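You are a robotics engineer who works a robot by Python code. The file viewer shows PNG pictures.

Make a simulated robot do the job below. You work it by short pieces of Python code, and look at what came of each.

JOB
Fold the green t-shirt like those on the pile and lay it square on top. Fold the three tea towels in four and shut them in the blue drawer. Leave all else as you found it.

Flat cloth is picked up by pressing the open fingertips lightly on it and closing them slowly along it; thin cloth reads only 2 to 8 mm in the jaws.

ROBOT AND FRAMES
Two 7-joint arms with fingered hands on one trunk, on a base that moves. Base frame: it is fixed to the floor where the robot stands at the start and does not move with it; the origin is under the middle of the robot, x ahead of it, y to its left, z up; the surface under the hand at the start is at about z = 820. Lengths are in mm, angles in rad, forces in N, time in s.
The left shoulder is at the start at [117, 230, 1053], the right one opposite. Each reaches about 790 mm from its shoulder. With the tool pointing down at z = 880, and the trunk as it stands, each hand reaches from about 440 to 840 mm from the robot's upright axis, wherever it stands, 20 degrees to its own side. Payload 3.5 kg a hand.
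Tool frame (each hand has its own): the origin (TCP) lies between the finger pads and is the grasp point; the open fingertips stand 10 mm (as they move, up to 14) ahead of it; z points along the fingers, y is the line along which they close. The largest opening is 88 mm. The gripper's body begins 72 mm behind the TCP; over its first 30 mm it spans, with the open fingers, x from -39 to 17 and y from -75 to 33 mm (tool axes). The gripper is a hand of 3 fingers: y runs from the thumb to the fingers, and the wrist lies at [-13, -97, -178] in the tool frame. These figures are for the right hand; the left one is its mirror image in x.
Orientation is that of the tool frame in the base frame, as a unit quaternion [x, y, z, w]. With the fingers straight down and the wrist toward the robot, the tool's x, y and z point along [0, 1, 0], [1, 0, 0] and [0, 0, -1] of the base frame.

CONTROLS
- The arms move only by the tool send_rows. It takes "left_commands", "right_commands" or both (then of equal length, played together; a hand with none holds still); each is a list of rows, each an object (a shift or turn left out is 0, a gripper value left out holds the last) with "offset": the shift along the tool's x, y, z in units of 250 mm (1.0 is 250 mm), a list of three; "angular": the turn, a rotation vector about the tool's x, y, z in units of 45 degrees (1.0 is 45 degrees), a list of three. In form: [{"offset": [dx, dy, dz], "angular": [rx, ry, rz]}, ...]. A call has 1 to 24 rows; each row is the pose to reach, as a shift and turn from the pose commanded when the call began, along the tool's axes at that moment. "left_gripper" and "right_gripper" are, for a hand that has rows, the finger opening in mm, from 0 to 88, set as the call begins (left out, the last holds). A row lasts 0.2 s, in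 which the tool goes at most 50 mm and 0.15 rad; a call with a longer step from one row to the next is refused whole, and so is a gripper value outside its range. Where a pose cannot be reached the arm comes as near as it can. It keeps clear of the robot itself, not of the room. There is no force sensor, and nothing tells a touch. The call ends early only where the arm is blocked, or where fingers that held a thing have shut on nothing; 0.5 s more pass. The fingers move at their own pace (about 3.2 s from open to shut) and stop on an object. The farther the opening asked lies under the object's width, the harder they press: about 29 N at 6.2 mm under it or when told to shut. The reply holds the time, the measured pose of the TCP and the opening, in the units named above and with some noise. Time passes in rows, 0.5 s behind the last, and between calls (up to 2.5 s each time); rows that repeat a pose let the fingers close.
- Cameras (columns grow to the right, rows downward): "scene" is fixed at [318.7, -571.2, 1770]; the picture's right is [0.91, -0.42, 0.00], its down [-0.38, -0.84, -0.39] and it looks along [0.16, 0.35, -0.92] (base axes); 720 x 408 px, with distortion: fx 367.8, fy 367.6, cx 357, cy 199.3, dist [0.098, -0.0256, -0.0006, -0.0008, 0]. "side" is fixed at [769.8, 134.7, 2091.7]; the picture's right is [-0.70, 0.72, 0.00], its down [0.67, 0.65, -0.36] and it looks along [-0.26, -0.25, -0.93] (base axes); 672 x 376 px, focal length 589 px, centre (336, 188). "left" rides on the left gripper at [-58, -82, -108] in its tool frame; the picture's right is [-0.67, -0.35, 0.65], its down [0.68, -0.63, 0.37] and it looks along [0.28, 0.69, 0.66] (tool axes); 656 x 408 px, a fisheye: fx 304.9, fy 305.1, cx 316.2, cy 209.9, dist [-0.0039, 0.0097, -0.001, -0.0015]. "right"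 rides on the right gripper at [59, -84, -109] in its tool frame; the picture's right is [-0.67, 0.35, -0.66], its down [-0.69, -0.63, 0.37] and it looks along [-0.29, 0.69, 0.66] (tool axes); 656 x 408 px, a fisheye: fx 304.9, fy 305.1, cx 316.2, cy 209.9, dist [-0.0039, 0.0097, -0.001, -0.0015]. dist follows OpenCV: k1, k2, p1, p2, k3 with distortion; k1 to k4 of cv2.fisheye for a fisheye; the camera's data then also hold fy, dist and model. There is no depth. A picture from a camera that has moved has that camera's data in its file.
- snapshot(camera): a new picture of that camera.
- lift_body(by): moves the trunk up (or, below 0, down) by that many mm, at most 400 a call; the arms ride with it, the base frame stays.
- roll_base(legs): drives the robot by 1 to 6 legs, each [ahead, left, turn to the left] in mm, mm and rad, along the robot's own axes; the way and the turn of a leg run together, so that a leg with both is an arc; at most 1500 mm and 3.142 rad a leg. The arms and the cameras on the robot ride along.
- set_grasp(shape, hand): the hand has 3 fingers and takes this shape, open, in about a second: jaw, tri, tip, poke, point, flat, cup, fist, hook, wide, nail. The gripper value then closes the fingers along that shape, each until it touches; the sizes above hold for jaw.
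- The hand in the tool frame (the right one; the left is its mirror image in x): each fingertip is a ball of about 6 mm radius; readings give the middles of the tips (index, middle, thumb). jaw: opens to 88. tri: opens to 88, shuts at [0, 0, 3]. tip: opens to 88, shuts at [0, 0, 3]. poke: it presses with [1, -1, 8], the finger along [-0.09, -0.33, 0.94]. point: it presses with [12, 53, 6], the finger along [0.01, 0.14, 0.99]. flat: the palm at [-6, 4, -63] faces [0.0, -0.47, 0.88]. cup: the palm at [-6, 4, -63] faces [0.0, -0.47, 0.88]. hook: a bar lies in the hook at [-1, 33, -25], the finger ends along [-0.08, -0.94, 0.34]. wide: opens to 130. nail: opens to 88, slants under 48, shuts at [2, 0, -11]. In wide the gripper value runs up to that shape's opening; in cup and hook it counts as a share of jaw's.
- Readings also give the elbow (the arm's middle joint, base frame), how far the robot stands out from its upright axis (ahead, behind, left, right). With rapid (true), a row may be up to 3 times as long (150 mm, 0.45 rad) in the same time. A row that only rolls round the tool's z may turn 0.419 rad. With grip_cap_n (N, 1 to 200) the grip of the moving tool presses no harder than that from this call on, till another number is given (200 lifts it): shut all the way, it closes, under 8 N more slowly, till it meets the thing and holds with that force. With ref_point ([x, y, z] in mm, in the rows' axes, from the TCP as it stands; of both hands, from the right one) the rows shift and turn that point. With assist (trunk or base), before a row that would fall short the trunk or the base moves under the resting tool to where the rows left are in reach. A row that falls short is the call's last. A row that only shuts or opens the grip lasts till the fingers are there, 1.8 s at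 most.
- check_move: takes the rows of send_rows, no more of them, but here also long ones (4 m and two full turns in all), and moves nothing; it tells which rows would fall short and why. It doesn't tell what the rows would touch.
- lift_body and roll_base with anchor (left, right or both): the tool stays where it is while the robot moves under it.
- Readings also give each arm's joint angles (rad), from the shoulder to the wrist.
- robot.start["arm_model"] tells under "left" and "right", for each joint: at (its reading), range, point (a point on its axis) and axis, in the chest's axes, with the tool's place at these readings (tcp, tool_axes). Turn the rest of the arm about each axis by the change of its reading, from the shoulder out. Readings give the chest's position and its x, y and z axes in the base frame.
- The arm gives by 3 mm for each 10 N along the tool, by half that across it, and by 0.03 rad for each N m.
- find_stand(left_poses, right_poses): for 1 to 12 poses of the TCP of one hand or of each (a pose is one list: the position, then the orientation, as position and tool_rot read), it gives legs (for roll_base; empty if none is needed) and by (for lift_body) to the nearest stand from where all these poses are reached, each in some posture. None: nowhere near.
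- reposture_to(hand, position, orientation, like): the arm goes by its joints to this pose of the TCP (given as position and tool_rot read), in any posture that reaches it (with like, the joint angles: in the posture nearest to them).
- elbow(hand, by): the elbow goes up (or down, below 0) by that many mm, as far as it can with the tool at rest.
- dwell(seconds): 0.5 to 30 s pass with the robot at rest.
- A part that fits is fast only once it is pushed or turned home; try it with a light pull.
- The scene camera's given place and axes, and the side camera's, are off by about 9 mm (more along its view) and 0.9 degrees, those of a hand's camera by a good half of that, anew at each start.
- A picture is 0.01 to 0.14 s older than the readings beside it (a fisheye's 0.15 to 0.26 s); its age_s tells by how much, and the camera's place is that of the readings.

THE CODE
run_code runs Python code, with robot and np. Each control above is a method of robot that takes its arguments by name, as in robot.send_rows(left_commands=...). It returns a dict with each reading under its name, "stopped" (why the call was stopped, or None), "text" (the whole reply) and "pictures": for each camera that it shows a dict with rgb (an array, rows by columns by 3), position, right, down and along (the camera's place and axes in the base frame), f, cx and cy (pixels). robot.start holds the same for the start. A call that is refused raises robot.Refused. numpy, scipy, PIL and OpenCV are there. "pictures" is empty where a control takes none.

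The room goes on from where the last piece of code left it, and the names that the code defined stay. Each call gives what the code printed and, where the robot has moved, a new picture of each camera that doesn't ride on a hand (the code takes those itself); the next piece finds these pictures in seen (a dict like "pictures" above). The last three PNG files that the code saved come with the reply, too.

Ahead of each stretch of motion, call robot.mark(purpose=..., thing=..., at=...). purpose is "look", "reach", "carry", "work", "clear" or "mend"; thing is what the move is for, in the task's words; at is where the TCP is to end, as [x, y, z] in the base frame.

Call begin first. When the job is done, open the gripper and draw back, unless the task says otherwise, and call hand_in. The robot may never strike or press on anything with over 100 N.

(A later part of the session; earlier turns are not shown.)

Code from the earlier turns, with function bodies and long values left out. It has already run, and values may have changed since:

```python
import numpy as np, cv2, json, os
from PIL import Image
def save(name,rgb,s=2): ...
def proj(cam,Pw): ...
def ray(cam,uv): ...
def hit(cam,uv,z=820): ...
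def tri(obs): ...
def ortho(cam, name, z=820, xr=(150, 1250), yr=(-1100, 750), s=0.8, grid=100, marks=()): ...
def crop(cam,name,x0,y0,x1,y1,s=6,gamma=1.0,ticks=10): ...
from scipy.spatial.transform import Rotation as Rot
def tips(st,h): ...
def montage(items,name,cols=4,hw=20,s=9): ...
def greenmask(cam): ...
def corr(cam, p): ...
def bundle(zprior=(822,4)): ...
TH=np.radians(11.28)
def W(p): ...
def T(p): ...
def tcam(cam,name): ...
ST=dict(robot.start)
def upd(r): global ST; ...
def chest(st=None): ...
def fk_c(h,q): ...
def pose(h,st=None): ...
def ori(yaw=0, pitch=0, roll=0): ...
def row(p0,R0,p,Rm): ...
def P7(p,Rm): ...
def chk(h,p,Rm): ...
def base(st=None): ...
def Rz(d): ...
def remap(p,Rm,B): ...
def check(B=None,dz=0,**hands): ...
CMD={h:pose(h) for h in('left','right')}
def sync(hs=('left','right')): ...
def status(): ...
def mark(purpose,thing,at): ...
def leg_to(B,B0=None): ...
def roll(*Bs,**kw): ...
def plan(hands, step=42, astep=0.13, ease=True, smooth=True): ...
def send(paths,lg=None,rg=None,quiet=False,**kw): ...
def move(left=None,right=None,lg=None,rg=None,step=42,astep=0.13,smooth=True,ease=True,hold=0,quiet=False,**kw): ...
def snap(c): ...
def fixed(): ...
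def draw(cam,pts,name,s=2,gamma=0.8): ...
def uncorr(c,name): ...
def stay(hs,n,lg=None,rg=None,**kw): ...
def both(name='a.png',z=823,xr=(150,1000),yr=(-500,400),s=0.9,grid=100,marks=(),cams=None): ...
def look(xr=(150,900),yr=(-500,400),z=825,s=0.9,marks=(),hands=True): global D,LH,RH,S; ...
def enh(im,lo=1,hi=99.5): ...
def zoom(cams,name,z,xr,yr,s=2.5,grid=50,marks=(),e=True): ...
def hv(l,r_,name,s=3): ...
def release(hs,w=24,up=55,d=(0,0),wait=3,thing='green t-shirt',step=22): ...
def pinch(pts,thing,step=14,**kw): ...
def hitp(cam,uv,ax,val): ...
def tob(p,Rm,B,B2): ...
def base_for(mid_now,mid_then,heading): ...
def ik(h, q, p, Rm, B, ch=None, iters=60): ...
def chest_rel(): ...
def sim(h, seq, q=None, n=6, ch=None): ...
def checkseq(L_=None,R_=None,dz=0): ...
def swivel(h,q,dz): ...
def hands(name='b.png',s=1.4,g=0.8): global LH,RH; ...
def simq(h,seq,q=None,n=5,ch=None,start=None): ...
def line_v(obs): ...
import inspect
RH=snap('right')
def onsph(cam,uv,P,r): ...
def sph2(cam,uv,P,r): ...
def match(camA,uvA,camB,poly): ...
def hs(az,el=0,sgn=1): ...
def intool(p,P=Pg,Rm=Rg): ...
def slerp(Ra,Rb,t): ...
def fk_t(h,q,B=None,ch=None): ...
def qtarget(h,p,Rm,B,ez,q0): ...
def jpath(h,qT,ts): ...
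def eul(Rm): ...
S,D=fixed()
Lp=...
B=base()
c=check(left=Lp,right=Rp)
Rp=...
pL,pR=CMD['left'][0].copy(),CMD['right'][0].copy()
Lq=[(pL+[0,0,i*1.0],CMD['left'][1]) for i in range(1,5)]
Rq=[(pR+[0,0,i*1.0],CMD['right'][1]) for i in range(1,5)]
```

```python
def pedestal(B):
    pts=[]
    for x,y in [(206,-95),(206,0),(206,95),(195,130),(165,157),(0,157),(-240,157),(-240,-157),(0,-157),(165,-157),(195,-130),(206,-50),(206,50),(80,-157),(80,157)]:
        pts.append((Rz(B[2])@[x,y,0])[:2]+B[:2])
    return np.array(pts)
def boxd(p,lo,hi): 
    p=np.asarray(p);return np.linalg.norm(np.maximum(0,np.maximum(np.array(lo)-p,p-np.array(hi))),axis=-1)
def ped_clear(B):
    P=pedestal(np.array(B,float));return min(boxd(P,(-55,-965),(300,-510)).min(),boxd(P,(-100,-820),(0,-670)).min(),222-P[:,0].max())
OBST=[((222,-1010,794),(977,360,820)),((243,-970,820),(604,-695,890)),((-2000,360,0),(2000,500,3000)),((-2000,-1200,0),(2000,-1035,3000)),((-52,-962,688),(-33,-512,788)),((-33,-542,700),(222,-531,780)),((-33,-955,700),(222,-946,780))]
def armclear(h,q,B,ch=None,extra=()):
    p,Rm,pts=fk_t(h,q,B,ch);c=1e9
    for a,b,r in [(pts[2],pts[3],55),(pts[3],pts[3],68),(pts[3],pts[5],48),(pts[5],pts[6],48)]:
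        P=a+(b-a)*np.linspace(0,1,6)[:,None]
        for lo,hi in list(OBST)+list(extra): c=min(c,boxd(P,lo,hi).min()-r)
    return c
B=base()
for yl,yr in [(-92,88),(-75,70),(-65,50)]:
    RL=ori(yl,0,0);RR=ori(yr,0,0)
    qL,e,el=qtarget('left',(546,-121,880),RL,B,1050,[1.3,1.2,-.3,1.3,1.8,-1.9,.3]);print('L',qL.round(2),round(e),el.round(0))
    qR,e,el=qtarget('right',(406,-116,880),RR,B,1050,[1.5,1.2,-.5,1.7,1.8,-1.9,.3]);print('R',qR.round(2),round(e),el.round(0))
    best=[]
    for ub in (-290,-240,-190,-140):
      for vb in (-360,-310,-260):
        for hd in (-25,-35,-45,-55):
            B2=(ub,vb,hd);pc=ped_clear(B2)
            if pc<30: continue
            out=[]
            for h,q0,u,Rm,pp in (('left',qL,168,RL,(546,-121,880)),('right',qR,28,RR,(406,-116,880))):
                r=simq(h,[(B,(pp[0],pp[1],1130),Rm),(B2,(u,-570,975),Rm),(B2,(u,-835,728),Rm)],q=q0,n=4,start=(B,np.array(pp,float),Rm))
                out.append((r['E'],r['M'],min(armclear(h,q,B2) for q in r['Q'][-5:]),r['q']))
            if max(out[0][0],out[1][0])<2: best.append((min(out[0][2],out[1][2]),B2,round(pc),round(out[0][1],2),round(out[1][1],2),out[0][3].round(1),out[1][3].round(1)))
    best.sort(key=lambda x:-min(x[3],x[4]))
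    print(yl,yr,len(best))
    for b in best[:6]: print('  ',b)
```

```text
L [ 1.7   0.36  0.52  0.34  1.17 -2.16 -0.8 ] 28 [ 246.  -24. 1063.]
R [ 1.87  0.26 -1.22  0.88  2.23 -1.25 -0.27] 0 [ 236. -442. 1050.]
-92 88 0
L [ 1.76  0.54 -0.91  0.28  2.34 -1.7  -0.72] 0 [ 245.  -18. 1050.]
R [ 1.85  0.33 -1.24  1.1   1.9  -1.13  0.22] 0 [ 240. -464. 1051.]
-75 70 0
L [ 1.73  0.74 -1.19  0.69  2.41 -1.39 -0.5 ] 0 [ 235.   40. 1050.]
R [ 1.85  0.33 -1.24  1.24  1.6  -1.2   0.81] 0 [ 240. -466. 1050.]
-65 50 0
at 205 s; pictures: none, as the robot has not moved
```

```python
ch0=chest_rel();print(ch0)
def chdz(dz): return (ch0[0]+[0,0,dz],ch0[1])
def bestq(h,p,Rm,B,ch=None,seeds=None):
    out=[]
    for q0 in seeds or ([1.5,.8,-.8,1.2,2,-1.5,0],[1.2,.6,-.5,1.5,1.2,-1.3,0],[1.5,.6,-1.2,1.5,1.5,-1.0,1.0]):
        q,e,pts=ik(h,q0,p,Rm,B,ch,iters=80);out.append((e,q,pts))
    return min(out,key=lambda x:x[0])
for yl,yr in [(-75,70),(-65,50)]:
  RL=ori(yl,0,0);RR=ori(yr,0,0)
  for B2 in [(-240,-310,-45),(-190,-290,-55),(-140,-270,-55),(-100,-270,-70),(-240,-340,-55)]:
    s=[]
    for h,u,Rm in (('left',168,RL),('right',28,RR)):
        for p in ((u,-570,975),(u,-835,728)):
            e,q,pts=bestq(h,p,Rm,B2);s.append('%s e=%.0f q4=%.2f'%(h[0],e,q[3]))
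    print(yl,B2,round(ped_clear(B2)),s)
```

```text
(array([  56.63352381,    2.86600434, 1042.1       ]), array([[ 9.60062720e-01, -1.02141205e-03,  2.79723022e-01],
       [ 7.83350932e-04,  1.00001110e+00,  1.03962092e-03],
       [-2.79700000e-01, -8.00000000e-04,  9.60100000e-01]]))
-75 (-240, -310, -45) 67 ['l e=0 q4=2.26', 'l e=0 q4=0.94', 'r e=0 q4=2.02', 'r e=0 q4=1.18']
-75 (-190, -290, -55) 54 ['l e=0 q4=2.42', 'l e=0 q4=1.22', 'r e=0 q4=2.00', 'r e=0 q4=1.01']
-75 (-140, -270, -55) 43 ['l e=0 q4=2.42', 'l e=0 q4=1.14', 'r e=0 q4=2.13', 'r e=0 q4=1.10']
-75 (-100, -270, -70) 36 ['l e=55 q4=2.49', 'l e=0 q4=1.56', 'r e=0 q4=2.00', 'r e=0 q4=0.72']
-75 (-240, -340, -55) 40 ['l e=0 q4=2.46', 'l e=0 q4=1.44', 'r e=0 q4=1.87', 'r e=0 q4=1.05']
-65 (-240, -310, -45) 67 ['l e=0 q4=2.28', 'l e=0 q4=0.96', 'r e=0 q4=2.16', 'r e=0 q4=1.38']
-65 (-190, -290, -55) 54 ['l e=0 q4=2.43', 'l e=0 q4=1.22', 'r e=0 q4=2.14', 'r e=0 q4=1.23']
-65 (-140, -270, -55) 43 ['l e=0 q4=2.41', 'l e=0 q4=1.12', 'r e=0 q4=2.25', 'r e=0 q4=1.29']
-65 (-100, -270, -70) 36 ['l e=51 q4=2.49', 'l e=0 q4=1.52', 'r e=0 q4=2.13', 'r e=0 q4=1.00']
-65 (-240, -340, -55) 40 ['l e=0 q4=2.49', 'l e=0 q4=1.45', 'r e=0 q4=2.02', 'r e=0 q4=1.27']
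at 205 s; pictures: none, as the robot has not moved
```

```python
B=base();B2=(-240,-315,-45)
RL=ori(-68,0,0);RR=ori(62,0,0)
pL=np.array([544,-121,828.5]);pR=np.array([403,-115,828.5])
Lp=[((440,90,930),ori(10,0,-15)),((520,-50,915),ori(-45,0,0)),(pL+[0,0,35],RL)]
Rp=[((375,-300,915),ori(25,16,6)),((392,-180,905),ori(50,4,0)),(pR+[0,0,35],RR)]
sL=[(B,p,R) for p,R in Lp]+[(B,pL,RL),(B,(450,-140,1130),RL),(B2,(168,-570,975),RL),(B2,(168,-835,728),RL)]
sR=[(B,p,R) for p,R in Rp]+[(B,pR,RR),(B,(309,-134,1130),RR),(B2,(28,-565,975),RR),(B2,(28,-830,728),RR)]
sim('left',sL,n=8);sim('right',sR,n=8)
print(checkseq(sL,sR))
print(tob(np.array([450,-140,1130.]),RL,B,B2)[0],tob(np.array([309,-134,1130.]),RL,B,B2)[0])
```

```text
l [440  90 930] e=31 elbow [  68.  139. 1229.] v 139..224 zmin 1175 wrist [ 319.  158. 1090.] [-0.36  2.55  0.09  1.59 -0.25  0.36  2.98]
l [520 -50 915] e=134 elbow [ 131.  145. 1132.] v 137..145 zmin 1132 wrist [ 418.  133. 1130.] [-1.13  2.55  1.35  0.96 -1.04  1.03  2.25]
l [ 544. -121.  864.] e=275 elbow [ 131.  146. 1129.] v 145..146 zmin 1129 wrist [ 415.  188. 1127.] [-1.13  2.55  1.23  0.79 -0.71  1.13  1.69]
l [ 544. -121.  828.] e=287 elbow [ 131.  148. 1127.] v 147..148 zmin 1127 wrist [ 414.  191. 1107.] [-1.13  2.55  1.14  0.82 -0.57  1.04  1.64]
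l [ 450 -140 1130] e=175 elbow [ 113.  129. 1190.] v 129..146 zmin 1130 wrist [ 368.  119. 1321.] [-0.83  2.55  1.57  0.82 -1.27  1.71  1.92]
l [ 168 -570  975] e=275 elbow [ 265. -222. 1159.] v -227..-208 zmin 1153 wrist [  63. -396. 1266.] [-1.13  2.55  2.39  2.25 -2.63  2.12  2.98]
l [ 168 -835  728] e=556 elbow [ 268. -228. 1149.] v -228..-223 zmin 1149 wrist [ 213. -500. 1222.] [-1.13  2.55  1.95  1.77 -2.84  1.84  2.98]
r [ 375 -300  915] e=0 elbow [ 192. -650.  956.] v -685..-650 zmin 920 wrist [ 255. -389. 1059.] [ 1.3   0.8  -0.75  2.11  1.19 -1.59  1.44]
r [ 392 -180  905] e=0 elbow [ 235. -530.  988.] v -637..-530 zmin 959 wrist [ 328. -274. 1078.] [ 1.57  0.46 -0.87  1.58  1.46 -1.51  0.89]
r [ 403. -115.  864.] e=0 elbow [ 230. -455.  983.] v -522..-455 zmin 982 wrist [ 366. -209. 1044.] [ 1.62  0.22 -0.89  1.18  1.52 -1.4   0.48]
r [ 403. -115.  828.] e=0 elbow [ 226. -456.  963.] v -456..-455 zmin 963 wrist [ 366. -209. 1009.] [ 1.57  0.2  -0.91  1.16  1.46 -1.34  0.44]
r [ 309 -134 1130] e=0 elbow [ 223. -463. 1152.] v -471..-463 zmin 980 wrist [ 272. -228. 1311.] [ 2.12  0.39 -0.76  1.3   2.08 -1.87  0.93]
r [  28 -565  975] e=0 elbow [-178. -820.  988.] v -820..-747 zmin 988 wrist [  -9. -659. 1156.] [ 1.48  0.64 -0.58  2.08  2.36 -1.89  0.44]
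r [  28 -830  728] e=0 elbow [-261. -795.  861.] v -826..-795 zmin 861 wrist [  -9. -924.  909.] [ 0.97  0.61 -0.31  1.3   2.13 -2.12 -0.63]
every row is in reach
[ 301.26610809 -654.90413389 1130.        ] [ 204.88814679 -551.81054255 1130.        ]
at 205 s; pictures: scene, side
```

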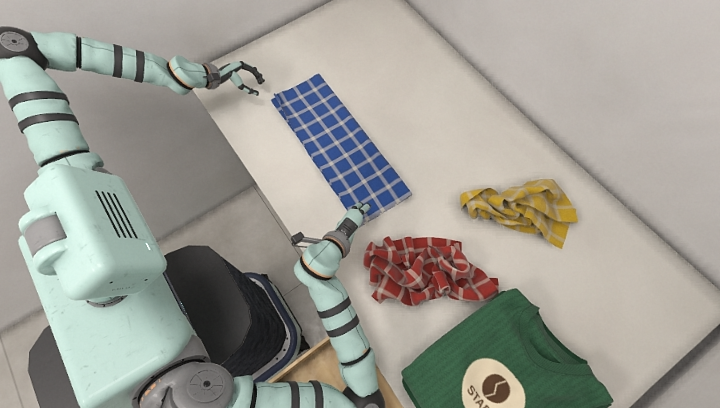

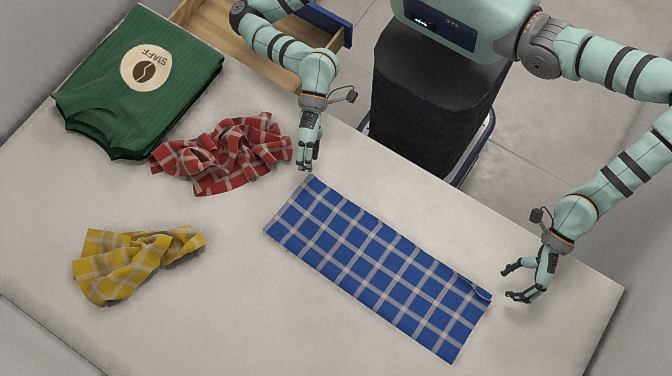

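```python
status()
B=base()
qL,e,el=qtarget('left',pL+[0,0,35],RL,B,1040,[1.7,.7,-.6,.7,2.0,-1.7,-.3]);print(qL.round(2),e,el)
Jl=jpath('left',qL,[.2,.4,.6,.8,1])
for p,R_ in Jl: print(p.round(0),eul(R_))
Lp=[((420,120,905),Jl[0][1]),((470,70,920),Jl[1][1]),((515,0,920),Jl[2][1]),((540,-70,900),Jl[3][1]),(pL+[0,0,35],RL)]
sL=[(B,p,R) for p,R in Lp]+[(B,pL,RL),(B,(450,-140,1130),RL),(B2,(168,-570,975),RL),(B2,(168,-835,728),RL)]
sim('left',sL,n=8);
```

```text
t=205.3 base=[-174.3 -276.9   -0.5] stopped=None
 l p=[377.1 138.5 889.1] err=[ 1.1 -1.5  1.1] rot_err=0.008 w=30.1 elbow=[ -23.  231. 1164.] q=[ 0.27  2.08 -0.44  2.05  0.44 -0.33  2.81]
 r p=[ 375.6 -351.3  895.1] err=[ 0.6 -0.3 -0.9] rot_err=0.006 w=31.6 elbow=[ 147. -688.  913.] q=[ 1.06  0.88 -0.7   2.27  0.82 -1.55  1.61]
[ 1.7   0.71 -1.17  0.64  2.42 -1.42 -0.58] 0.0038461849359008485 [ 236.75281994   34.37543171 1040.1773244 ]
[429. 233. 877.] [ 47.  11. -36.]
[464. 237. 817.] [ 38.   7. -21.]
[500. 152. 777.] [ 13.  -3. -11.]
[530.  21. 793.] [-25.  -6.  -9.]
[ 544. -121.  864.] [-68.   0.   0.]
l [420 120 905] e=0 elbow [  31.  200. 1185.] v 200..237 zmin 1150 wrist [ 249.  108. 1023.] [-0.4   2.25  0.29  2.    0.67 -0.73  2.86]
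l [470  70 920] e=0 elbow [  90.  135. 1212.] v 135..188 zmin 1195 wrist [ 328.   58. 1071.] [-0.54  2.55  0.49  1.71  1.38 -0.63  2.16]
l [515   0 920] e=50 elbow [ 131.  144. 1133.] v 135..144 zmin 1133 wrist [ 406.   64. 1112.] [-1.13  2.55  1.39  1.21  1.94 -1.02  1.13]
l [540 -70 900] e=199 elbow [ 131.  145. 1132.] v 144..145 zmin 1132 wrist [ 418.  154. 1138.] [-1.13  2.55  1.34  0.88  2.54 -1.06  0.15]
l [ 544. -121.  864.] e=279 elbow [ 131.  144. 1133.] v 144..146 zmin 1130 wrist [ 416.  172. 1155.] [-1.13  2.55  1.38  0.8   2.84 -1.16 -0.76]
l [ 544. -121.  828.] e=292 elbow [ 131.  145. 1132.] v 145..145 zmin 1132 wrist [ 417.  168. 1144.] [-1.13  2.55  1.34  0.83  2.84 -1.07 -0.83]
l [ 450 -140 1130] e=178 elbow [ 115.  130. 1186.] v 130..145 zmin 1133 wrist [ 367.  118. 1323.] [-0.87  2.55  1.66  0.83  2.84 -1.74 -0.13]
l [ 168 -570  975] e=0 elbow [ 234. -205. 1216.] v -227..-203 zmin 1189 wrist [ 143. -471. 1156.] [-0.6   2.5   1.24  2.14  1.85 -1.06  1.36]
l [ 168 -835  728] e=446 elbow [ 274. -228. 1130.] v -230..-228 zmin 1130 wrist [ 324. -496. 1039.] [-1.13  2.55  1.28  1.6   1.09 -0.91  1.82]
at 205 s; pictures: none, as the robot has not moved
```

```python
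q0=np.array(ST['left_joint angles'])
for dz in (-120,-170,-220):
    q1=swivel('left',q0,dz);q1,e,pts=ik('left',q1,*CMD['left'],B);print(dz,q1.round(2),pts[3].round(0))
    Lp=[((440,90,925),ori(15,0,-22)),((520,-40,915),ori(-40,0,-5)),(pL+[0,0,35],RL)]
    sL=[(B,p,R) for p,R in Lp]+[(B,pL,RL),(B,(450,-140,1130),RL),(B2,(168,-570,975),RL),(B2,(168,-835,728),RL)]
    sim('left',sL,q=q1,n=8)
print([fk_t('left',swivel('left',q0,d))[2][3].round(0) for d in (-40,-80,-120,-160)])
```

```text
-120 [ 2.49  2.05 -2.55  2.07  0.83 -0.49  2.22] [ -48.  255. 1107.]
l [440  90 925] e=0 elbow [  57.  209. 1178.] v 209..252 zmin 1117 wrist [ 321.  141. 1087.] [ 2.47  1.6  -2.42  1.73  1.9  -0.56  1.04]
l [520 -40 915] e=0 elbow [ 186.  122. 1131.] v 122..202 zmin 1131 wrist [ 461.   48. 1094.] [ 1.99  1.11 -1.81  1.13  2.62 -0.97 -0.22]
l [ 544. -121.  864.] e=0 elbow [ 237.   31. 1067.] v 31..114 zmin 1067 wrist [ 518.  -22. 1044.] [ 1.83  0.73 -1.6   0.65  2.79 -1.29 -0.71]
l [ 544. -121.  828.] e=0 elbow [ 238.   29. 1048.] v 29..31 zmin 1048 wrist [ 518.  -22. 1009.] [ 1.77  0.71 -1.6   0.63  2.77 -1.24 -0.77]
l [ 450 -140 1130] e=0 elbow [ 181.   69. 1205.] v 51..79 zmin 1077 wrist [ 425.  -41. 1311.] [ 2.28  0.99 -1.51  0.98  2.84 -1.66 -0.13]
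l [ 168 -570  975] e=0 elbow [ 251. -217. 1237.] v -284..-210 zmin 1206 wrist [ 143. -471. 1156.] [ 2.56  1.29 -1.95  2.29  1.74 -1.04  1.48]
l [ 168 -835  728] e=0 elbow [ 176. -482. 1039.] v -482..-261 zmin 1039 wrist [ 143. -736.  909.] [ 1.89  0.27 -1.91  1.    1.49 -0.71  1.26]
-170 [ 2.49  2.05 -2.55  2.07  0.83 -0.49  2.22] [ -48.  255. 1107.]
l [440  90 925] e=0 elbow [  57.  209. 1178.] v 209..252 zmin 1117 wrist [ 321.  141. 1087.] [ 2.47  1.6  -2.42  1.73  1.9  -0.56  1.04]
l [520 -40 915] e=0 elbow [ 186.  122. 1131.] v 122..202 zmin 1131 wrist [ 461.   48. 1094.] [ 1.99  1.11 -1.81  1.13  2.62 -0.97 -0.22]
l [ 544. -121.  864.] e=0 elbow [ 237.   31. 1067.] v 31..114 zmin 1067 wrist [ 518.  -22. 1044.] [ 1.83  0.73 -1.6   0.65  2.79 -1.29 -0.71]
l [ 544. -121.  828.] e=0 elbow [ 238.   29. 1048.] v 29..31 zmin 1048 wrist [ 518.  -22. 1009.] [ 1.77  0.71 -1.6   0.63  2.77 -1.24 -0.77]
l [ 450 -140 1130] e=0 elbow [ 181.   69. 1205.] v 51..79 zmin 1077 wrist [ 425.  -41. 1311.] [ 2.28  0.99 -1.51  0.98  2.84 -1.66 -0.13]
l [ 168 -570  975] e=0 elbow [ 251. -217. 1237.] v -284..-210 zmin 1206 wrist [ 143. -471. 1156.] [ 2.56  1.29 -1.95  2.29  1.74 -1.04  1.48]
l [ 168 -835  728] e=0 elbow [ 176. -482. 1039.] v -482..-261 zmin 1039 wrist [ 143. -736.  909.] [ 1.89  0.27 -1.91  1.    1.49 -0.71  1.26]
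-220 [ 2.49  2.05 -2.55  2.07  0.83 -0.49  2.22] [ -48.  255. 1107.]
l [440  90 925] e=0 elbow [  57.  209. 1178.] v 209..252 zmin 1117 wrist [ 321.  141. 1087.] [ 2.47  1.6  -2.42  1.73  1.9  -0.56  1.04]
l [520 -40 915] e=0 elbow [ 186.  122. 1131.] v 122..202 zmin 1131 wrist [ 461.   48. 1094.] [ 1.99  1.11 -1.81  1.13  2.62 -0.97 -0.22]
l [ 544. -121.  864.] e=0 elbow [ 237.   31. 1067.] v 31..114 zmin 1067 wrist [ 518.  -22. 1044.] [ 1.83  0.73 -1.6   0.65  2.79 -1.29 -0.71]
l [ 544. -121.  828.] e=0 elbow [ 238.   29. 1048.] v 29..31 zmin 1048 wrist [ 518.  -22. 1009.] [ 1.77  0.71 -1.6   0.63  2.77 -1.24 -0.77]
l [ 450 -140 1130] e=0 elbow [ 181.   69. 1205.] v 51..79 zmin 1077 wrist [ 425.  -41. 1311.] [ 2.28  0.99 -1.51  0.98  2.84 -1.66 -0.13]
l [ 168 -570  975] e=0 elbow [ 251. -217. 1237.] v -284..-210 zmin 1206 wrist [ 143. -471. 1156.] [ 2.56  1.29 -1.95  2.29  1.74 -1.04  1.48]
l [ 168 -835  728] e=0 elbow [ 176. -482. 1039.] v -482..-261 zmin 1039 wrist [ 143. -736.  909.] [ 1.89  0.27 -1.91  1.    1.49 -0.71  1.26]
[array([ -40.,  252., 1123.]), array([ -53.,  257., 1082.]), array([ -62.,  256., 1043.]), array([ -62.,  256., 1043.])]
at 205 s; pictures: none, as the robot has not moved
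```

```python
pT=np.array([490,30,945.]);RT=ori(-10,0,-10)
qT,e,pts=ik('left',[1.3,1.2,-.5,1.5,1.6,-1.6,.9],pT,RT,B,iters=100);print(qT.round(2),e,pts[3].round(0))
for t in np.linspace(0,1,9):
    p,R_,pts=fk_t('left',q0+(qT-q0)*t);print(p.round(0),eul(R_),pts[3].round(0))
Lp=[((530,-70,910),ori(-48,0,-3)),(pL+[0,0,35],RL)]
r=simq('left',[(B,p,R) for p,R in Lp]+[(B,pL,RL),(B,(450,-140,1130),RL),(B2,(168,-570,975),RL),(B2,(168,-835,728),RL)],q=qT,start=(B,pT,RT))
print({k:np.round(v,2) for k,v in r.items() if k!='Q'});print(r['Q'][4::5].round(2))
```

```text
[ 0.75  0.04 -1.68  0.05  0.33 -0.98  1.14] 1472.960242521553 [ -12. -139. -745.]
[ 110.  302. -924.] [ 27.  -9. 139.] [    4.  -107. -1182.]
[ 220.  271. -861.] [ 19. -14. 144.] [   41.  -115. -1112.]
[ 288.  225. -753.] [ 15. -15. 155.] [   60.  -108. -1036.]
[ 306.  176. -628.] [ 18. -14. 171.] [  61.  -89. -959.]
[ 283.  135. -513.] [  25.   -9. -171.] [  43.  -59. -888.]
[ 238.  109. -428.] [  36.   -2. -153.] [   6.  -22. -827.]
[ 189.  109. -379.] [  48.    8. -137.] [ -46.   16. -781.]
[ 141.  141. -368.] [  61.   17. -122.] [-110.   50. -751.]
[  88.  207. -392.] [  72.   24. -107.] [-183.   77. -738.]
{'E': np.float64(1593.87), 'M': np.float64(0.02), 'tv': np.float64(16.55), 'vmin': np.float64(-372.84), 'vmax': np.float64(-143.79), 'zmin': np.float64(-738.81), 'q': array([ 0.46, -0.01, -2.03,  0.05,  0.52, -1.04,  0.62])}
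[[ 0.7   0.12 -1.74  0.25  0.46 -1.1   0.93]
 [ 0.62  0.06 -1.78  0.05  0.6  -0.92  0.54]
 [ 0.59  0.17 -1.83  0.25  0.7  -1.05  0.45]
 [ 0.52  0.05 -1.9   0.05  0.7  -0.93  0.34]
 [ 0.52  0.05 -1.99  0.25  0.6  -1.12  0.6 ]
 [ 0.46 -0.01 -2.03  0.05  0.52 -1.04  0.62]]
at 205 s; pictures: none, as the robot has not moved
```

```python
print(TH);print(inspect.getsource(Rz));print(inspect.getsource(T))
th=TH if abs(TH)<1 else np.radians(TH)
RT=Rot.from_euler('z',th).as_matrix()
status();print(CMD['left'][0],CMD['right'][0])
import types
used=set()
for n_,f_ in list(globals().items()):
    if isinstance(f_,types.FunctionType) and f_.__globals__ is globals():
        def walk(co):
            used.update(co.co_names)
            for k in co.co_consts:
                if isinstance(k,types.CodeType): walk(k)
        walk(f_.__code__)
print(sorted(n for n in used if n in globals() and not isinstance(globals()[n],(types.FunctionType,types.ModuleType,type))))
print(fk_t('left',ST['left_joint angles'])[0],fk_t('right',ST['right_joint angles'])[0])
```

```text
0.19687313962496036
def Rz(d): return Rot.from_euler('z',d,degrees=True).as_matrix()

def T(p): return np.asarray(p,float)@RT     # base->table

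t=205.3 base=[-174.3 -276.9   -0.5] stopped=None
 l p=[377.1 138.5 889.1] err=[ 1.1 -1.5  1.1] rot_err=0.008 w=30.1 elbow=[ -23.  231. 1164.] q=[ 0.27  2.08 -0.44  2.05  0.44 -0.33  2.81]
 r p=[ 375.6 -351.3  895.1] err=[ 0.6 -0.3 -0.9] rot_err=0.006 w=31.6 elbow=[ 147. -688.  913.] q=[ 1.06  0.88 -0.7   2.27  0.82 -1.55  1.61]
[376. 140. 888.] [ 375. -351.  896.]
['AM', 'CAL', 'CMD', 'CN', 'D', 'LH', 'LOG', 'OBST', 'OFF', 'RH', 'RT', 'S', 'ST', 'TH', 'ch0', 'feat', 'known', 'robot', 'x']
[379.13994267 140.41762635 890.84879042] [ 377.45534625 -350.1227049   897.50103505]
at 205 s; pictures: none, as the robot has not moved
```

```python
B=base();ch0=chest_rel();q0=np.array(ST['left_joint angles'])
for pT,e_ in [((490,30,945.),(-10,0,-10)),((450,90,945.),(15,0,-25))]:
    pT=np.array(pT);Rt=ori(*e_)
    qT,e,pts=ik('left',[1.0,1.3,-.5,1.6,1.3,-1.3,1.3],pT,Rt,B,iters=100);print(qT.round(2),e,pts[3].round(0))
    for t in np.linspace(0,1,7):
        p,R_,pts=fk_t('left',q0+(qT-q0)*t);print('  ',p.round(0),eul(R_),pts[3].round(0))
    Lp=[((530,-70,910),ori(-48,0,-3)),(pL+[0,0,35],RL)]
    r=simq('left',[(B,p,R) for p,R in Lp]+[(B,pL,RL),(B,(450,-140,1130),RL),(B2,(168,-570,975),RL),(B2,(168,-835,728),RL)],q=qT,start=(B,pT,Rt))
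    print({k:np.round(v,2) for k,v in r.items() if k!='Q'});print(r['Q'][4::5].round(2))
```

```text
[ 1.29  1.19 -0.54  1.43  1.81 -1.53  0.79] 0.038251722074367805 [ 146.  184. 1019.]
   [379. 140. 891.] [ 42.   0. -45.] [ -23.  234. 1163.]
   [418. 178. 918.] [ 46.  11. -43.] [ -21.  249. 1125.]
   [445. 199. 927.] [ 47.  15. -37.] [  -5.  256. 1088.]
   [466. 194. 924.] [ 42.  14. -29.] [  23.  253. 1056.]
   [481. 160. 920.] [ 31.   9. -21.] [  60.  240. 1031.]
   [490. 102. 925.] [ 13.   4. -14.] [ 103.  217. 1019.]
   [490.  30. 945.] [-10.   0. -10.] [ 146.  184. 1019.]
{'E': np.float64(0.2), 'M': np.float64(0.23), 'tv': np.float64(15.82), 'vmin': np.float64(-452.36), 'vmax': np.float64(169.65), 'zmin': np.float64(935.5), 'q': array([ 1.48,  0.24, -1.1 ,  1.  ,  1.05, -1.18,  1.07])}
[[ 1.47  0.82 -0.56  1.01  1.91 -1.63  0.04]
 [ 1.56  0.59 -0.54  0.64  1.94 -1.67 -0.45]
 [ 1.51  0.56 -0.55  0.62  1.91 -1.6  -0.52]
 [ 1.93  0.82 -0.61  0.97  2.4  -2.15  0.27]
 [ 1.65  1.18 -0.85  2.28  1.88 -1.8   1.65]
 [ 1.48  0.24 -1.1   1.    1.05 -1.18  1.07]]
[ 0.96  1.44 -0.36  1.66  1.76 -1.29  1.21] 0.0005246483297937306 [  66.  237. 1027.]
   [379. 140. 891.] [ 42.   0. -45.] [ -23.  234. 1163.]
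   [409. 163. 915.] [ 45.   7. -44.] [ -23.  245. 1137.]
   [428. 178. 928.] [ 47.  10. -41.] [ -16.  253. 1110.]
   [441. 180. 933.] [ 45.  10. -36.] [  -3.  256. 1085.]
   [449. 165. 933.] [ 40.   7. -31.] [  16.  255. 1061.]
   [452. 133. 936.] [ 30.   3. -27.] [  39.  248. 1042.]
   [450.  90. 945.] [ 15.   0. -25.] [  66.  237. 1027.]
{'E': np.float64(0.2), 'M': np.float64(0.23), 'tv': np.float64(17.53), 'vmin': np.float64(-452.19), 'vmax': np.float64(219.12), 'zmin': np.float64(934.37), 'q': array([ 1.48,  0.23, -1.09,  1.  ,  1.04, -1.19,  1.07])}
[[ 1.46  0.81 -0.55  1.01  1.91 -1.64  0.04]
 [ 1.56  0.58 -0.53  0.64  1.93 -1.67 -0.45]
 [ 1.51  0.56 -0.53  0.62  1.9  -1.61 -0.52]
 [ 1.93  0.81 -0.6   0.97  2.4  -2.16  0.28]
 [ 1.65  1.17 -0.84  2.28  1.88 -1.81  1.65]
 [ 1.48  0.23 -1.09  1.    1.04 -1.19  1.07]]
at 205 s; pictures: none, as the robot has not moved
```

```python
def repost(h,p,Rm,like):
    r=upd(robot.reposture_to(hand=h,position=[float(x) for x in W(p)],orientation=[float(x) for x in Rot.from_matrix(RT@Rm).as_quat()],like=[float(x) for x in like]))
    CMD[h]=(np.array(p,float),Rm);status()
    if r['stopped']: print(r['text']);sync([h])
    return r
pT=np.array((490,30,945.));Rt=ori(-10,0,-10)
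qT,e,pts=ik('left',[1.0,1.3,-.5,1.6,1.3,-1.3,1.3],pT,Rt,B,iters=100)
mark('reach','blue tea towel',pL)
r=repost('left',pT,Rt,qT)
if not r['stopped'] and np.abs(np.array(ST['left_joint angles'])-qT).max()<0.5:
    Lp=[((530,-70,910),ori(-48,0,-3)),(pL+[0,0,35],RL)]
    Rp=[((385,-215,915),ori(45,7,2)),(pR+[0,0,35],RR)]
    c=check(left=Lp,right=Rp);print(c)
    if 'every row' in c:
        move(left=Lp,right=Rp,lg=35,rg=35)
        look((250,750),(-450,250),z=827,s=1.1,marks=[pL[:2],pR[:2]])
```

```text
t=207.5 base=[-174.3 -276.9   -0.5] stopped=None
 l p=[488.7  29.3 945.8] err=[-1.3 -0.7  0.8] rot_err=0.003 w=30.1 elbow=[ 145.  183. 1021.] q=[ 1.29  1.19 -0.55  1.44  1.8  -1.52  0.8 ]
 r p=[ 375.8 -351.4  894.8] err=[ 0.8 -0.4 -1.2] rot_err=0.006 w=31.6 elbow=[ 147. -689.  913.] q=[ 1.06  0.87 -0.7   2.27  0.82 -1.55  1.61]
every row is in reach
rows 10
t=210.5 base=[-174.3 -276.9   -0.5] stopped=None
 l p=[ 544.3 -120.5  862.9] err=[ 0.3  0.5 -0.6] rot_err=0.006 w=34.5 elbow=[235.  23. 999.] q=[ 1.54  0.6  -0.54  0.7   1.94 -1.66 -0.42]
 r p=[ 403.5 -114.9  863. ] err=[ 0.5  0.1 -0.5] rot_err=0.004 w=35.2 elbow=[ 231. -456.  987.] q=[ 1.64  0.22 -0.92  1.18  1.52 -1.38  0.49]
at 210 s; pictures: scene, side, a.png, b.png
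```

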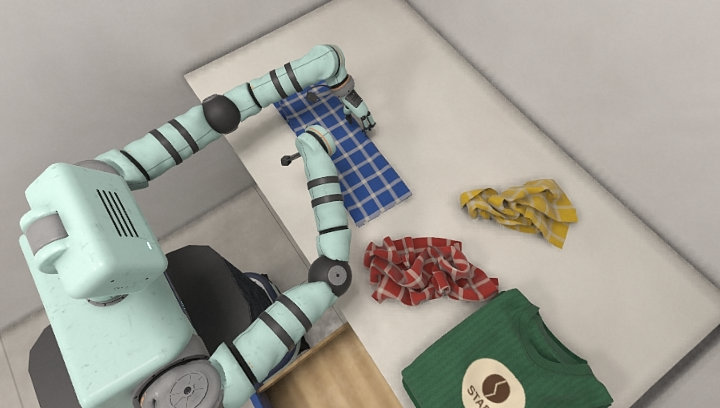

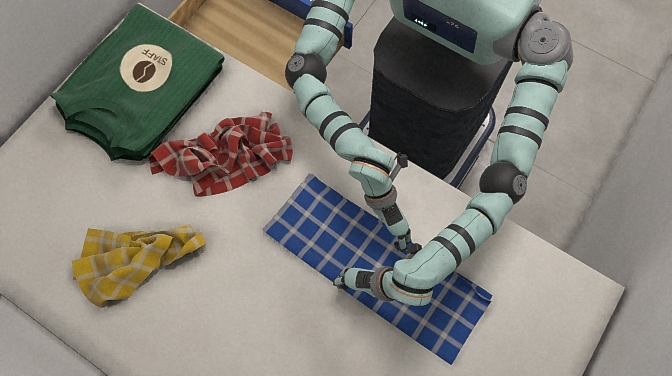

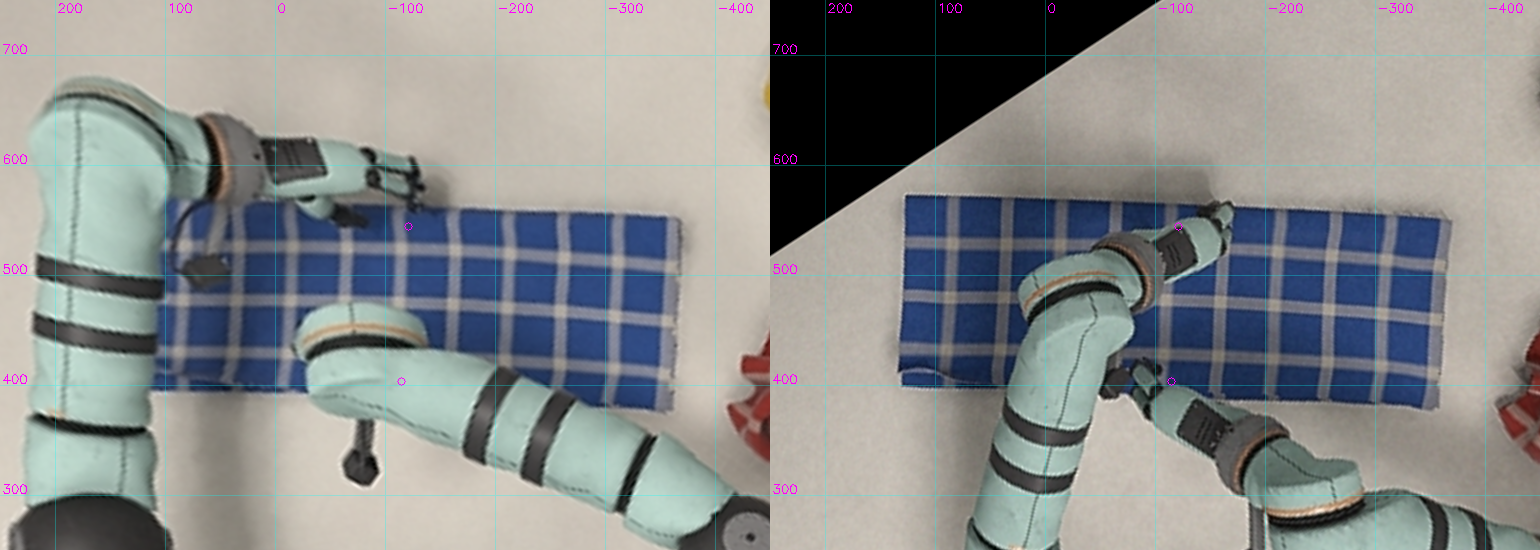

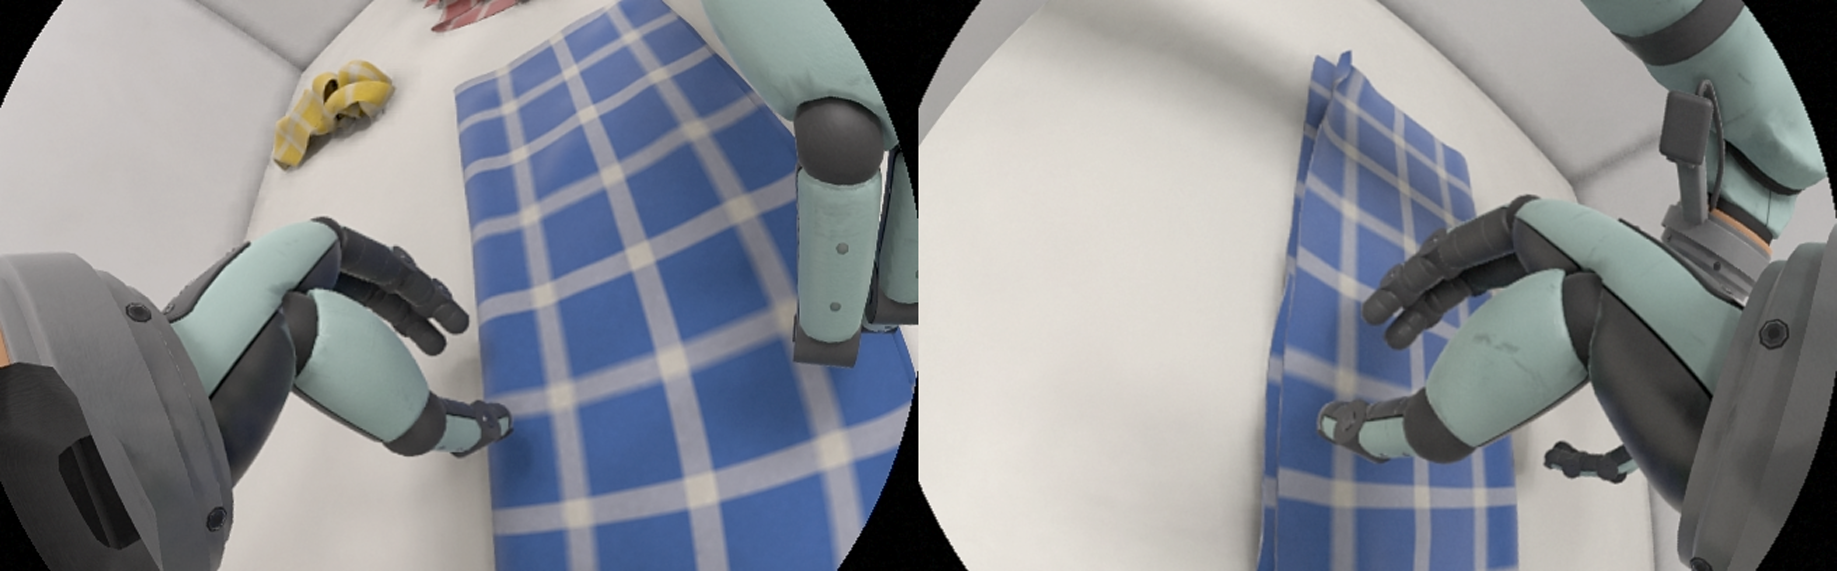

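```python
pL=np.array([543,-119,829.]);pR=np.array([404,-114,828.5])
pinch({'left':pL,'right':pR},'blue tea towel')
mark('work','blue tea towel',pR+[-10,0,60])
move(left=[(pL+[-10,0,60],None)],right=[(pR+[-9,0,60],None)],step=18)
look((250,750),(-450,250),z=827,s=1.1)
```

```text
rows 1
t=214.2 base=[-174.3 -276.9   -0.5] stopped=None
 l p=[ 542.5 -119.1  831.3] err=[-0.5 -0.1  2.3] rot_err=0.004 w=0.0 elbow=[232.  22. 983.] q=[ 1.49  0.58 -0.54  0.68  1.9  -1.61 -0.48]
 r p=[ 404.4 -113.2  830.9] err=[0.4 0.8 2.4] rot_err=0.007 w=0.0 elbow=[ 227. -454.  968.] q=[ 1.58  0.2  -0.94  1.14  1.46 -1.31  0.44]
rows 5
t=215.8 base=[-174.3 -276.9   -0.5] stopped=None
 l p=[ 532.9 -118.8  889.3] err=[-0.1  0.2  0.3] rot_err=0.006 w=0.0 elbow=[ 231.   40. 1001.] q=[ 1.52  0.65 -0.53  0.83  1.97 -1.72 -0.3 ]
 r p=[ 395.7 -113.8  888.1] err=[ 0.7  0.2 -0.4] rot_err=0.005 w=0.0 elbow=[ 234. -458.  999.] q=[ 1.68  0.24 -0.9   1.22  1.56 -1.43  0.55]
at 216 s; pictures: scene, side, a.png, b.png
```

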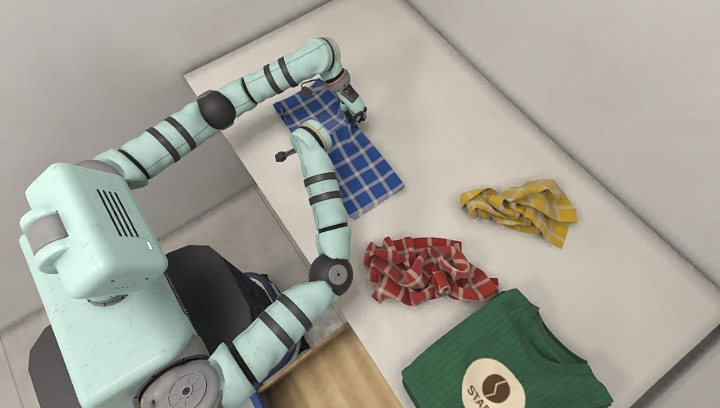

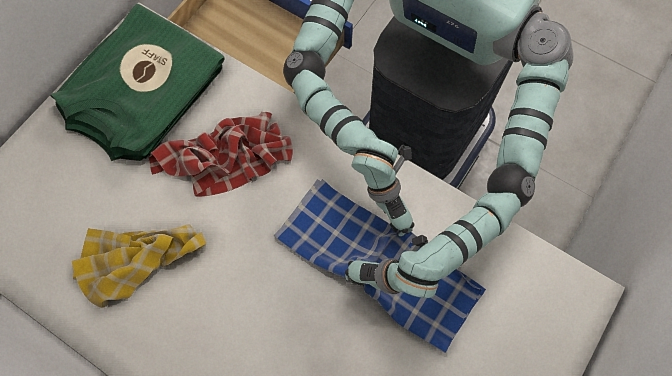

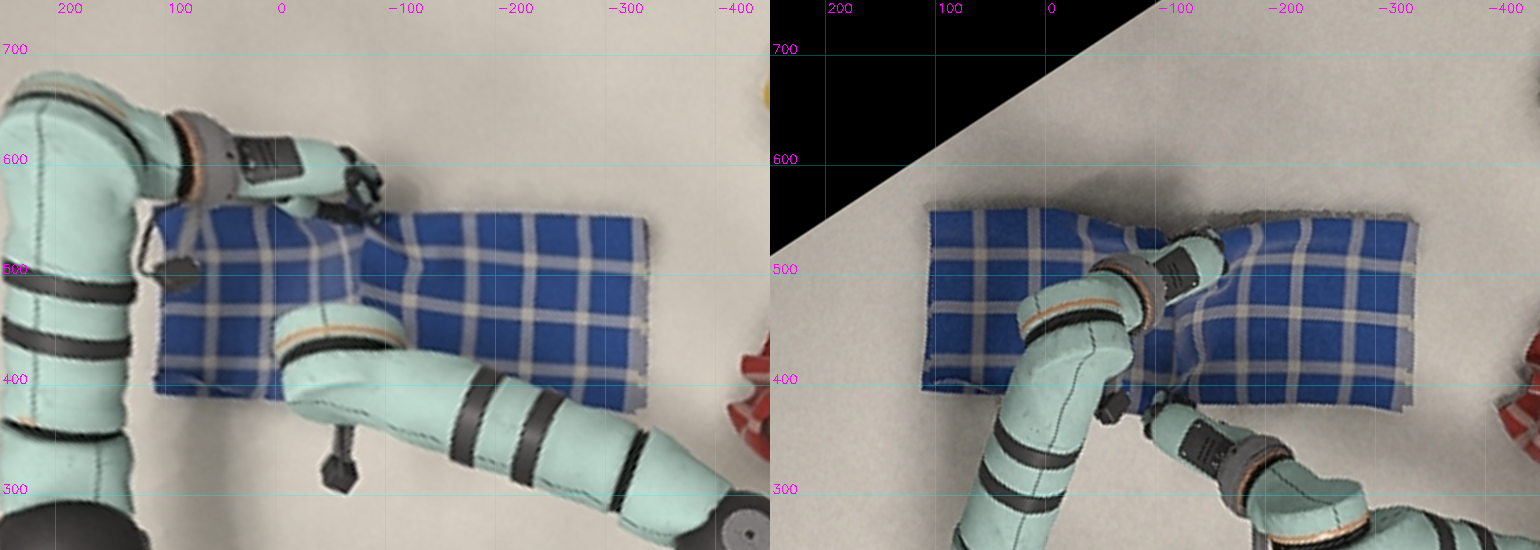

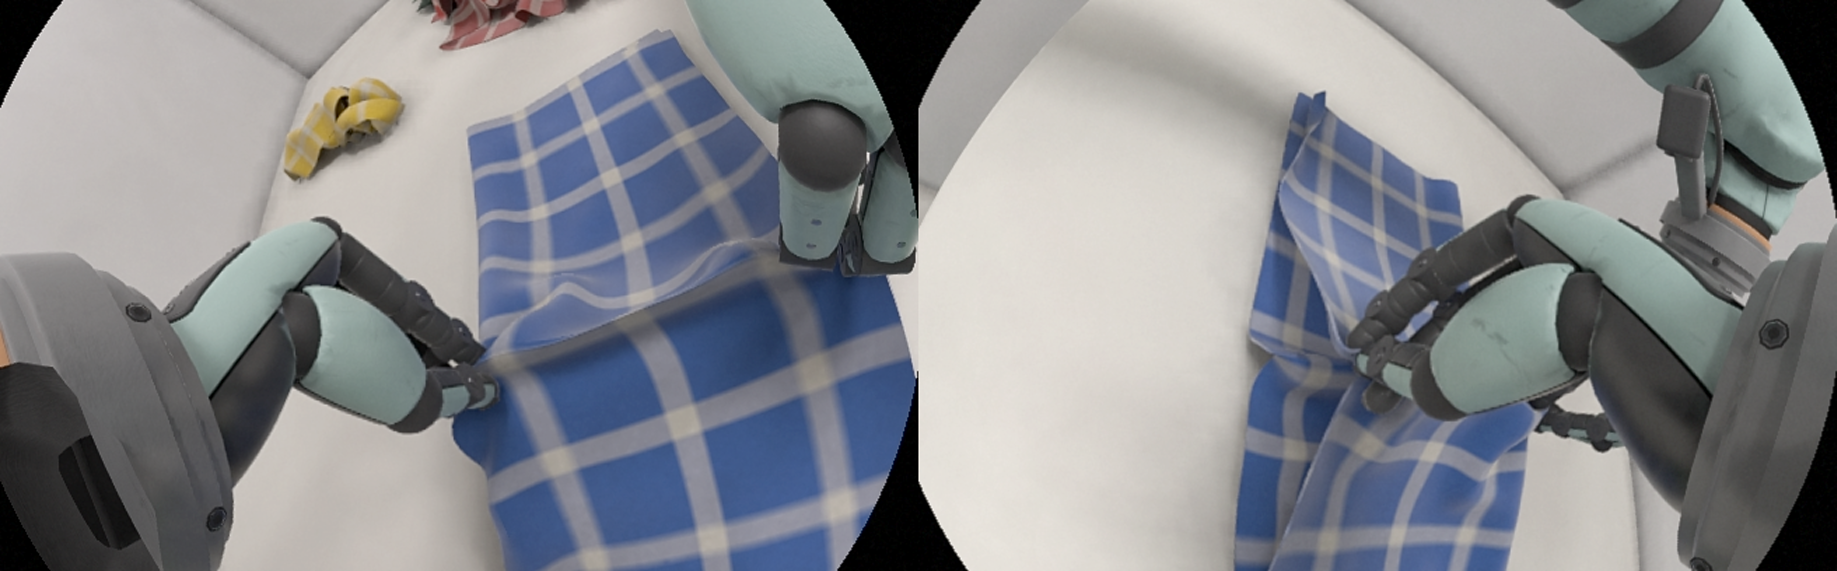

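```python
hands()
a=crop(RH,None,210,190,370,350,5,0.7)
Image.fromarray(a).save('a.png')
for uv in [(237,243),(251,254),(240,272),(231,300),(228,360),(240,200)]:
    print(uv,[hit(RH,uv,z).round(0) for z in (822,835,845)])
print([T(np.array(t)).round(1) for t in tips(ST,'right')])
crop(D,'c.png',360,190,450,270,10,0.7);
```

```text
(237, 243) [array([383., -88., 822.]), array([376., -93., 835.]), array([372., -98., 845.])]
(251, 254) [array([394., -93., 822.]), array([387., -98., 835.]), array([ 381., -102.,  845.])]
(240, 272) [array([ 387., -106.,  822.]), array([ 380., -111.,  835.]), array([ 375., -114.,  845.])]
(231, 300) [array([ 382., -125.,  822.]), array([ 376., -128.,  835.]), array([ 371., -130.,  845.])]
(228, 360) [array([ 382., -162.,  822.]), array([ 376., -162.,  835.]), array([ 371., -162.,  845.])]
(240, 200) [array([381., -56., 822.]), array([375., -64., 835.]), array([371., -70., 845.])]
[array([ 394.9, -105.5,  886.3]), array([ 398.5, -125. ,  890.7]), array([ 396.5, -112.3,  888.8])]
at 216 s; pictures: b.png, a.png, c.png
```

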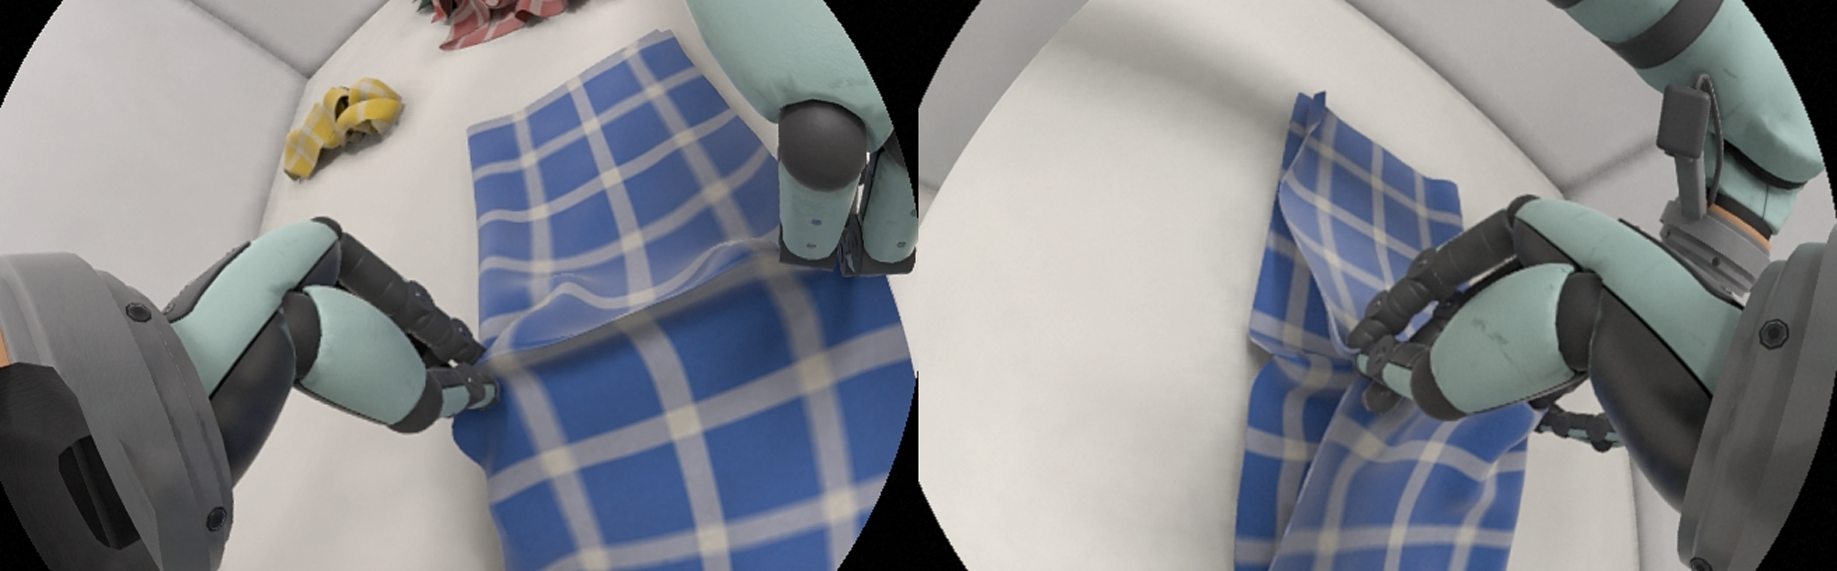

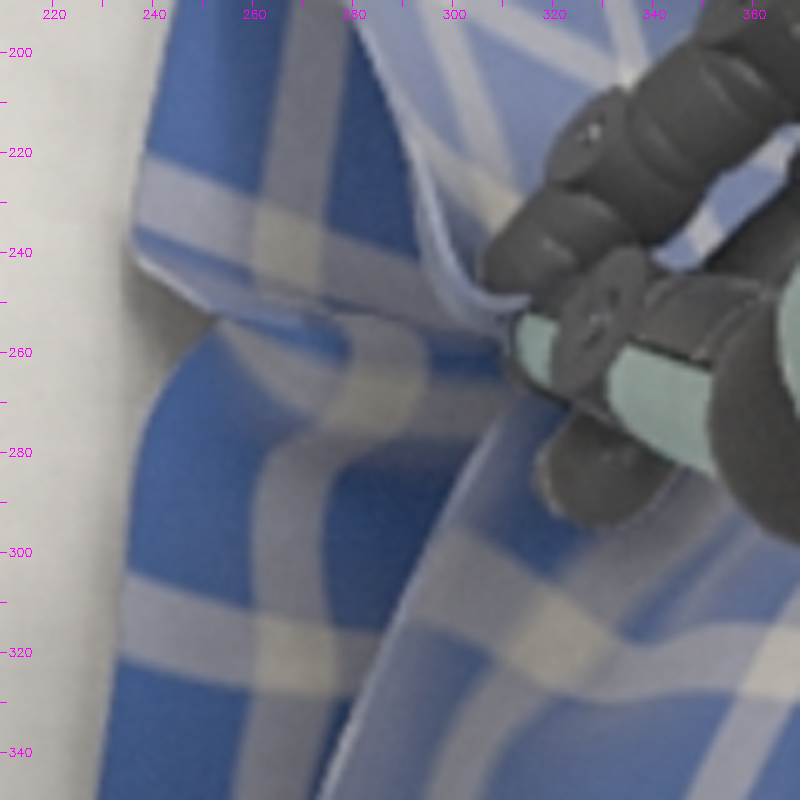

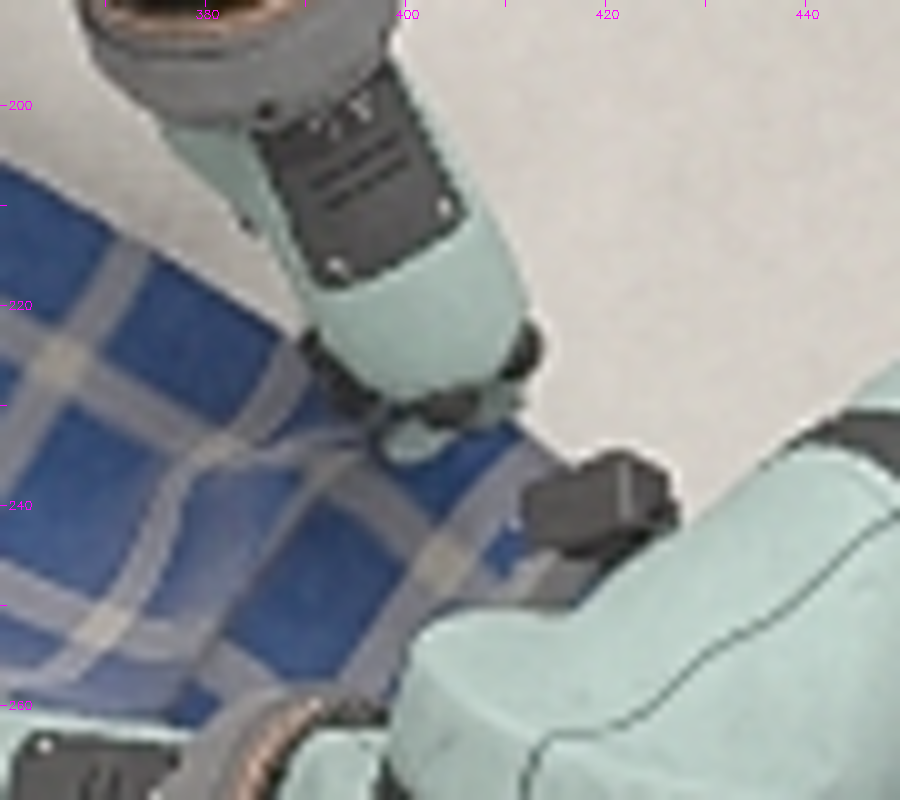

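```python
RR=ori(74,0,0)
mark('mend','blue tea towel',(399,-104,833))
move(left=[((535,-115,866),None)],right=[((399,-105,853),RR)],step=16,quiet=True)
send({'right':[CMD['right']]*4+[(np.array([399,-104,z]),RR) for z in (850,844,838,834,833)]},rg=44)
hands()
crop(RH,'a.png',210,170,400,360,4.5,0.7);
```

```text
rows 9
t=220.2 base=[-174.3 -276.9   -0.5] stopped=None
 l p=[ 535.5 -114.6  866.2] err=[0.5 0.4 0.2] rot_err=0.006 w=0.0 elbow=[230.  38. 991.] q=[ 1.49  0.64 -0.52  0.8   1.94 -1.69 -0.36]
 r p=[ 399.8 -103.9  832.1] err=[ 0.8  0.1 -0.9] rot_err=0.005 w=43.2 elbow=[ 223. -439.  970.] q=[ 1.6   0.14 -0.88  1.04  1.6  -1.34  0.15]
at 220 s; pictures: scene, side, b.png, a.png
```

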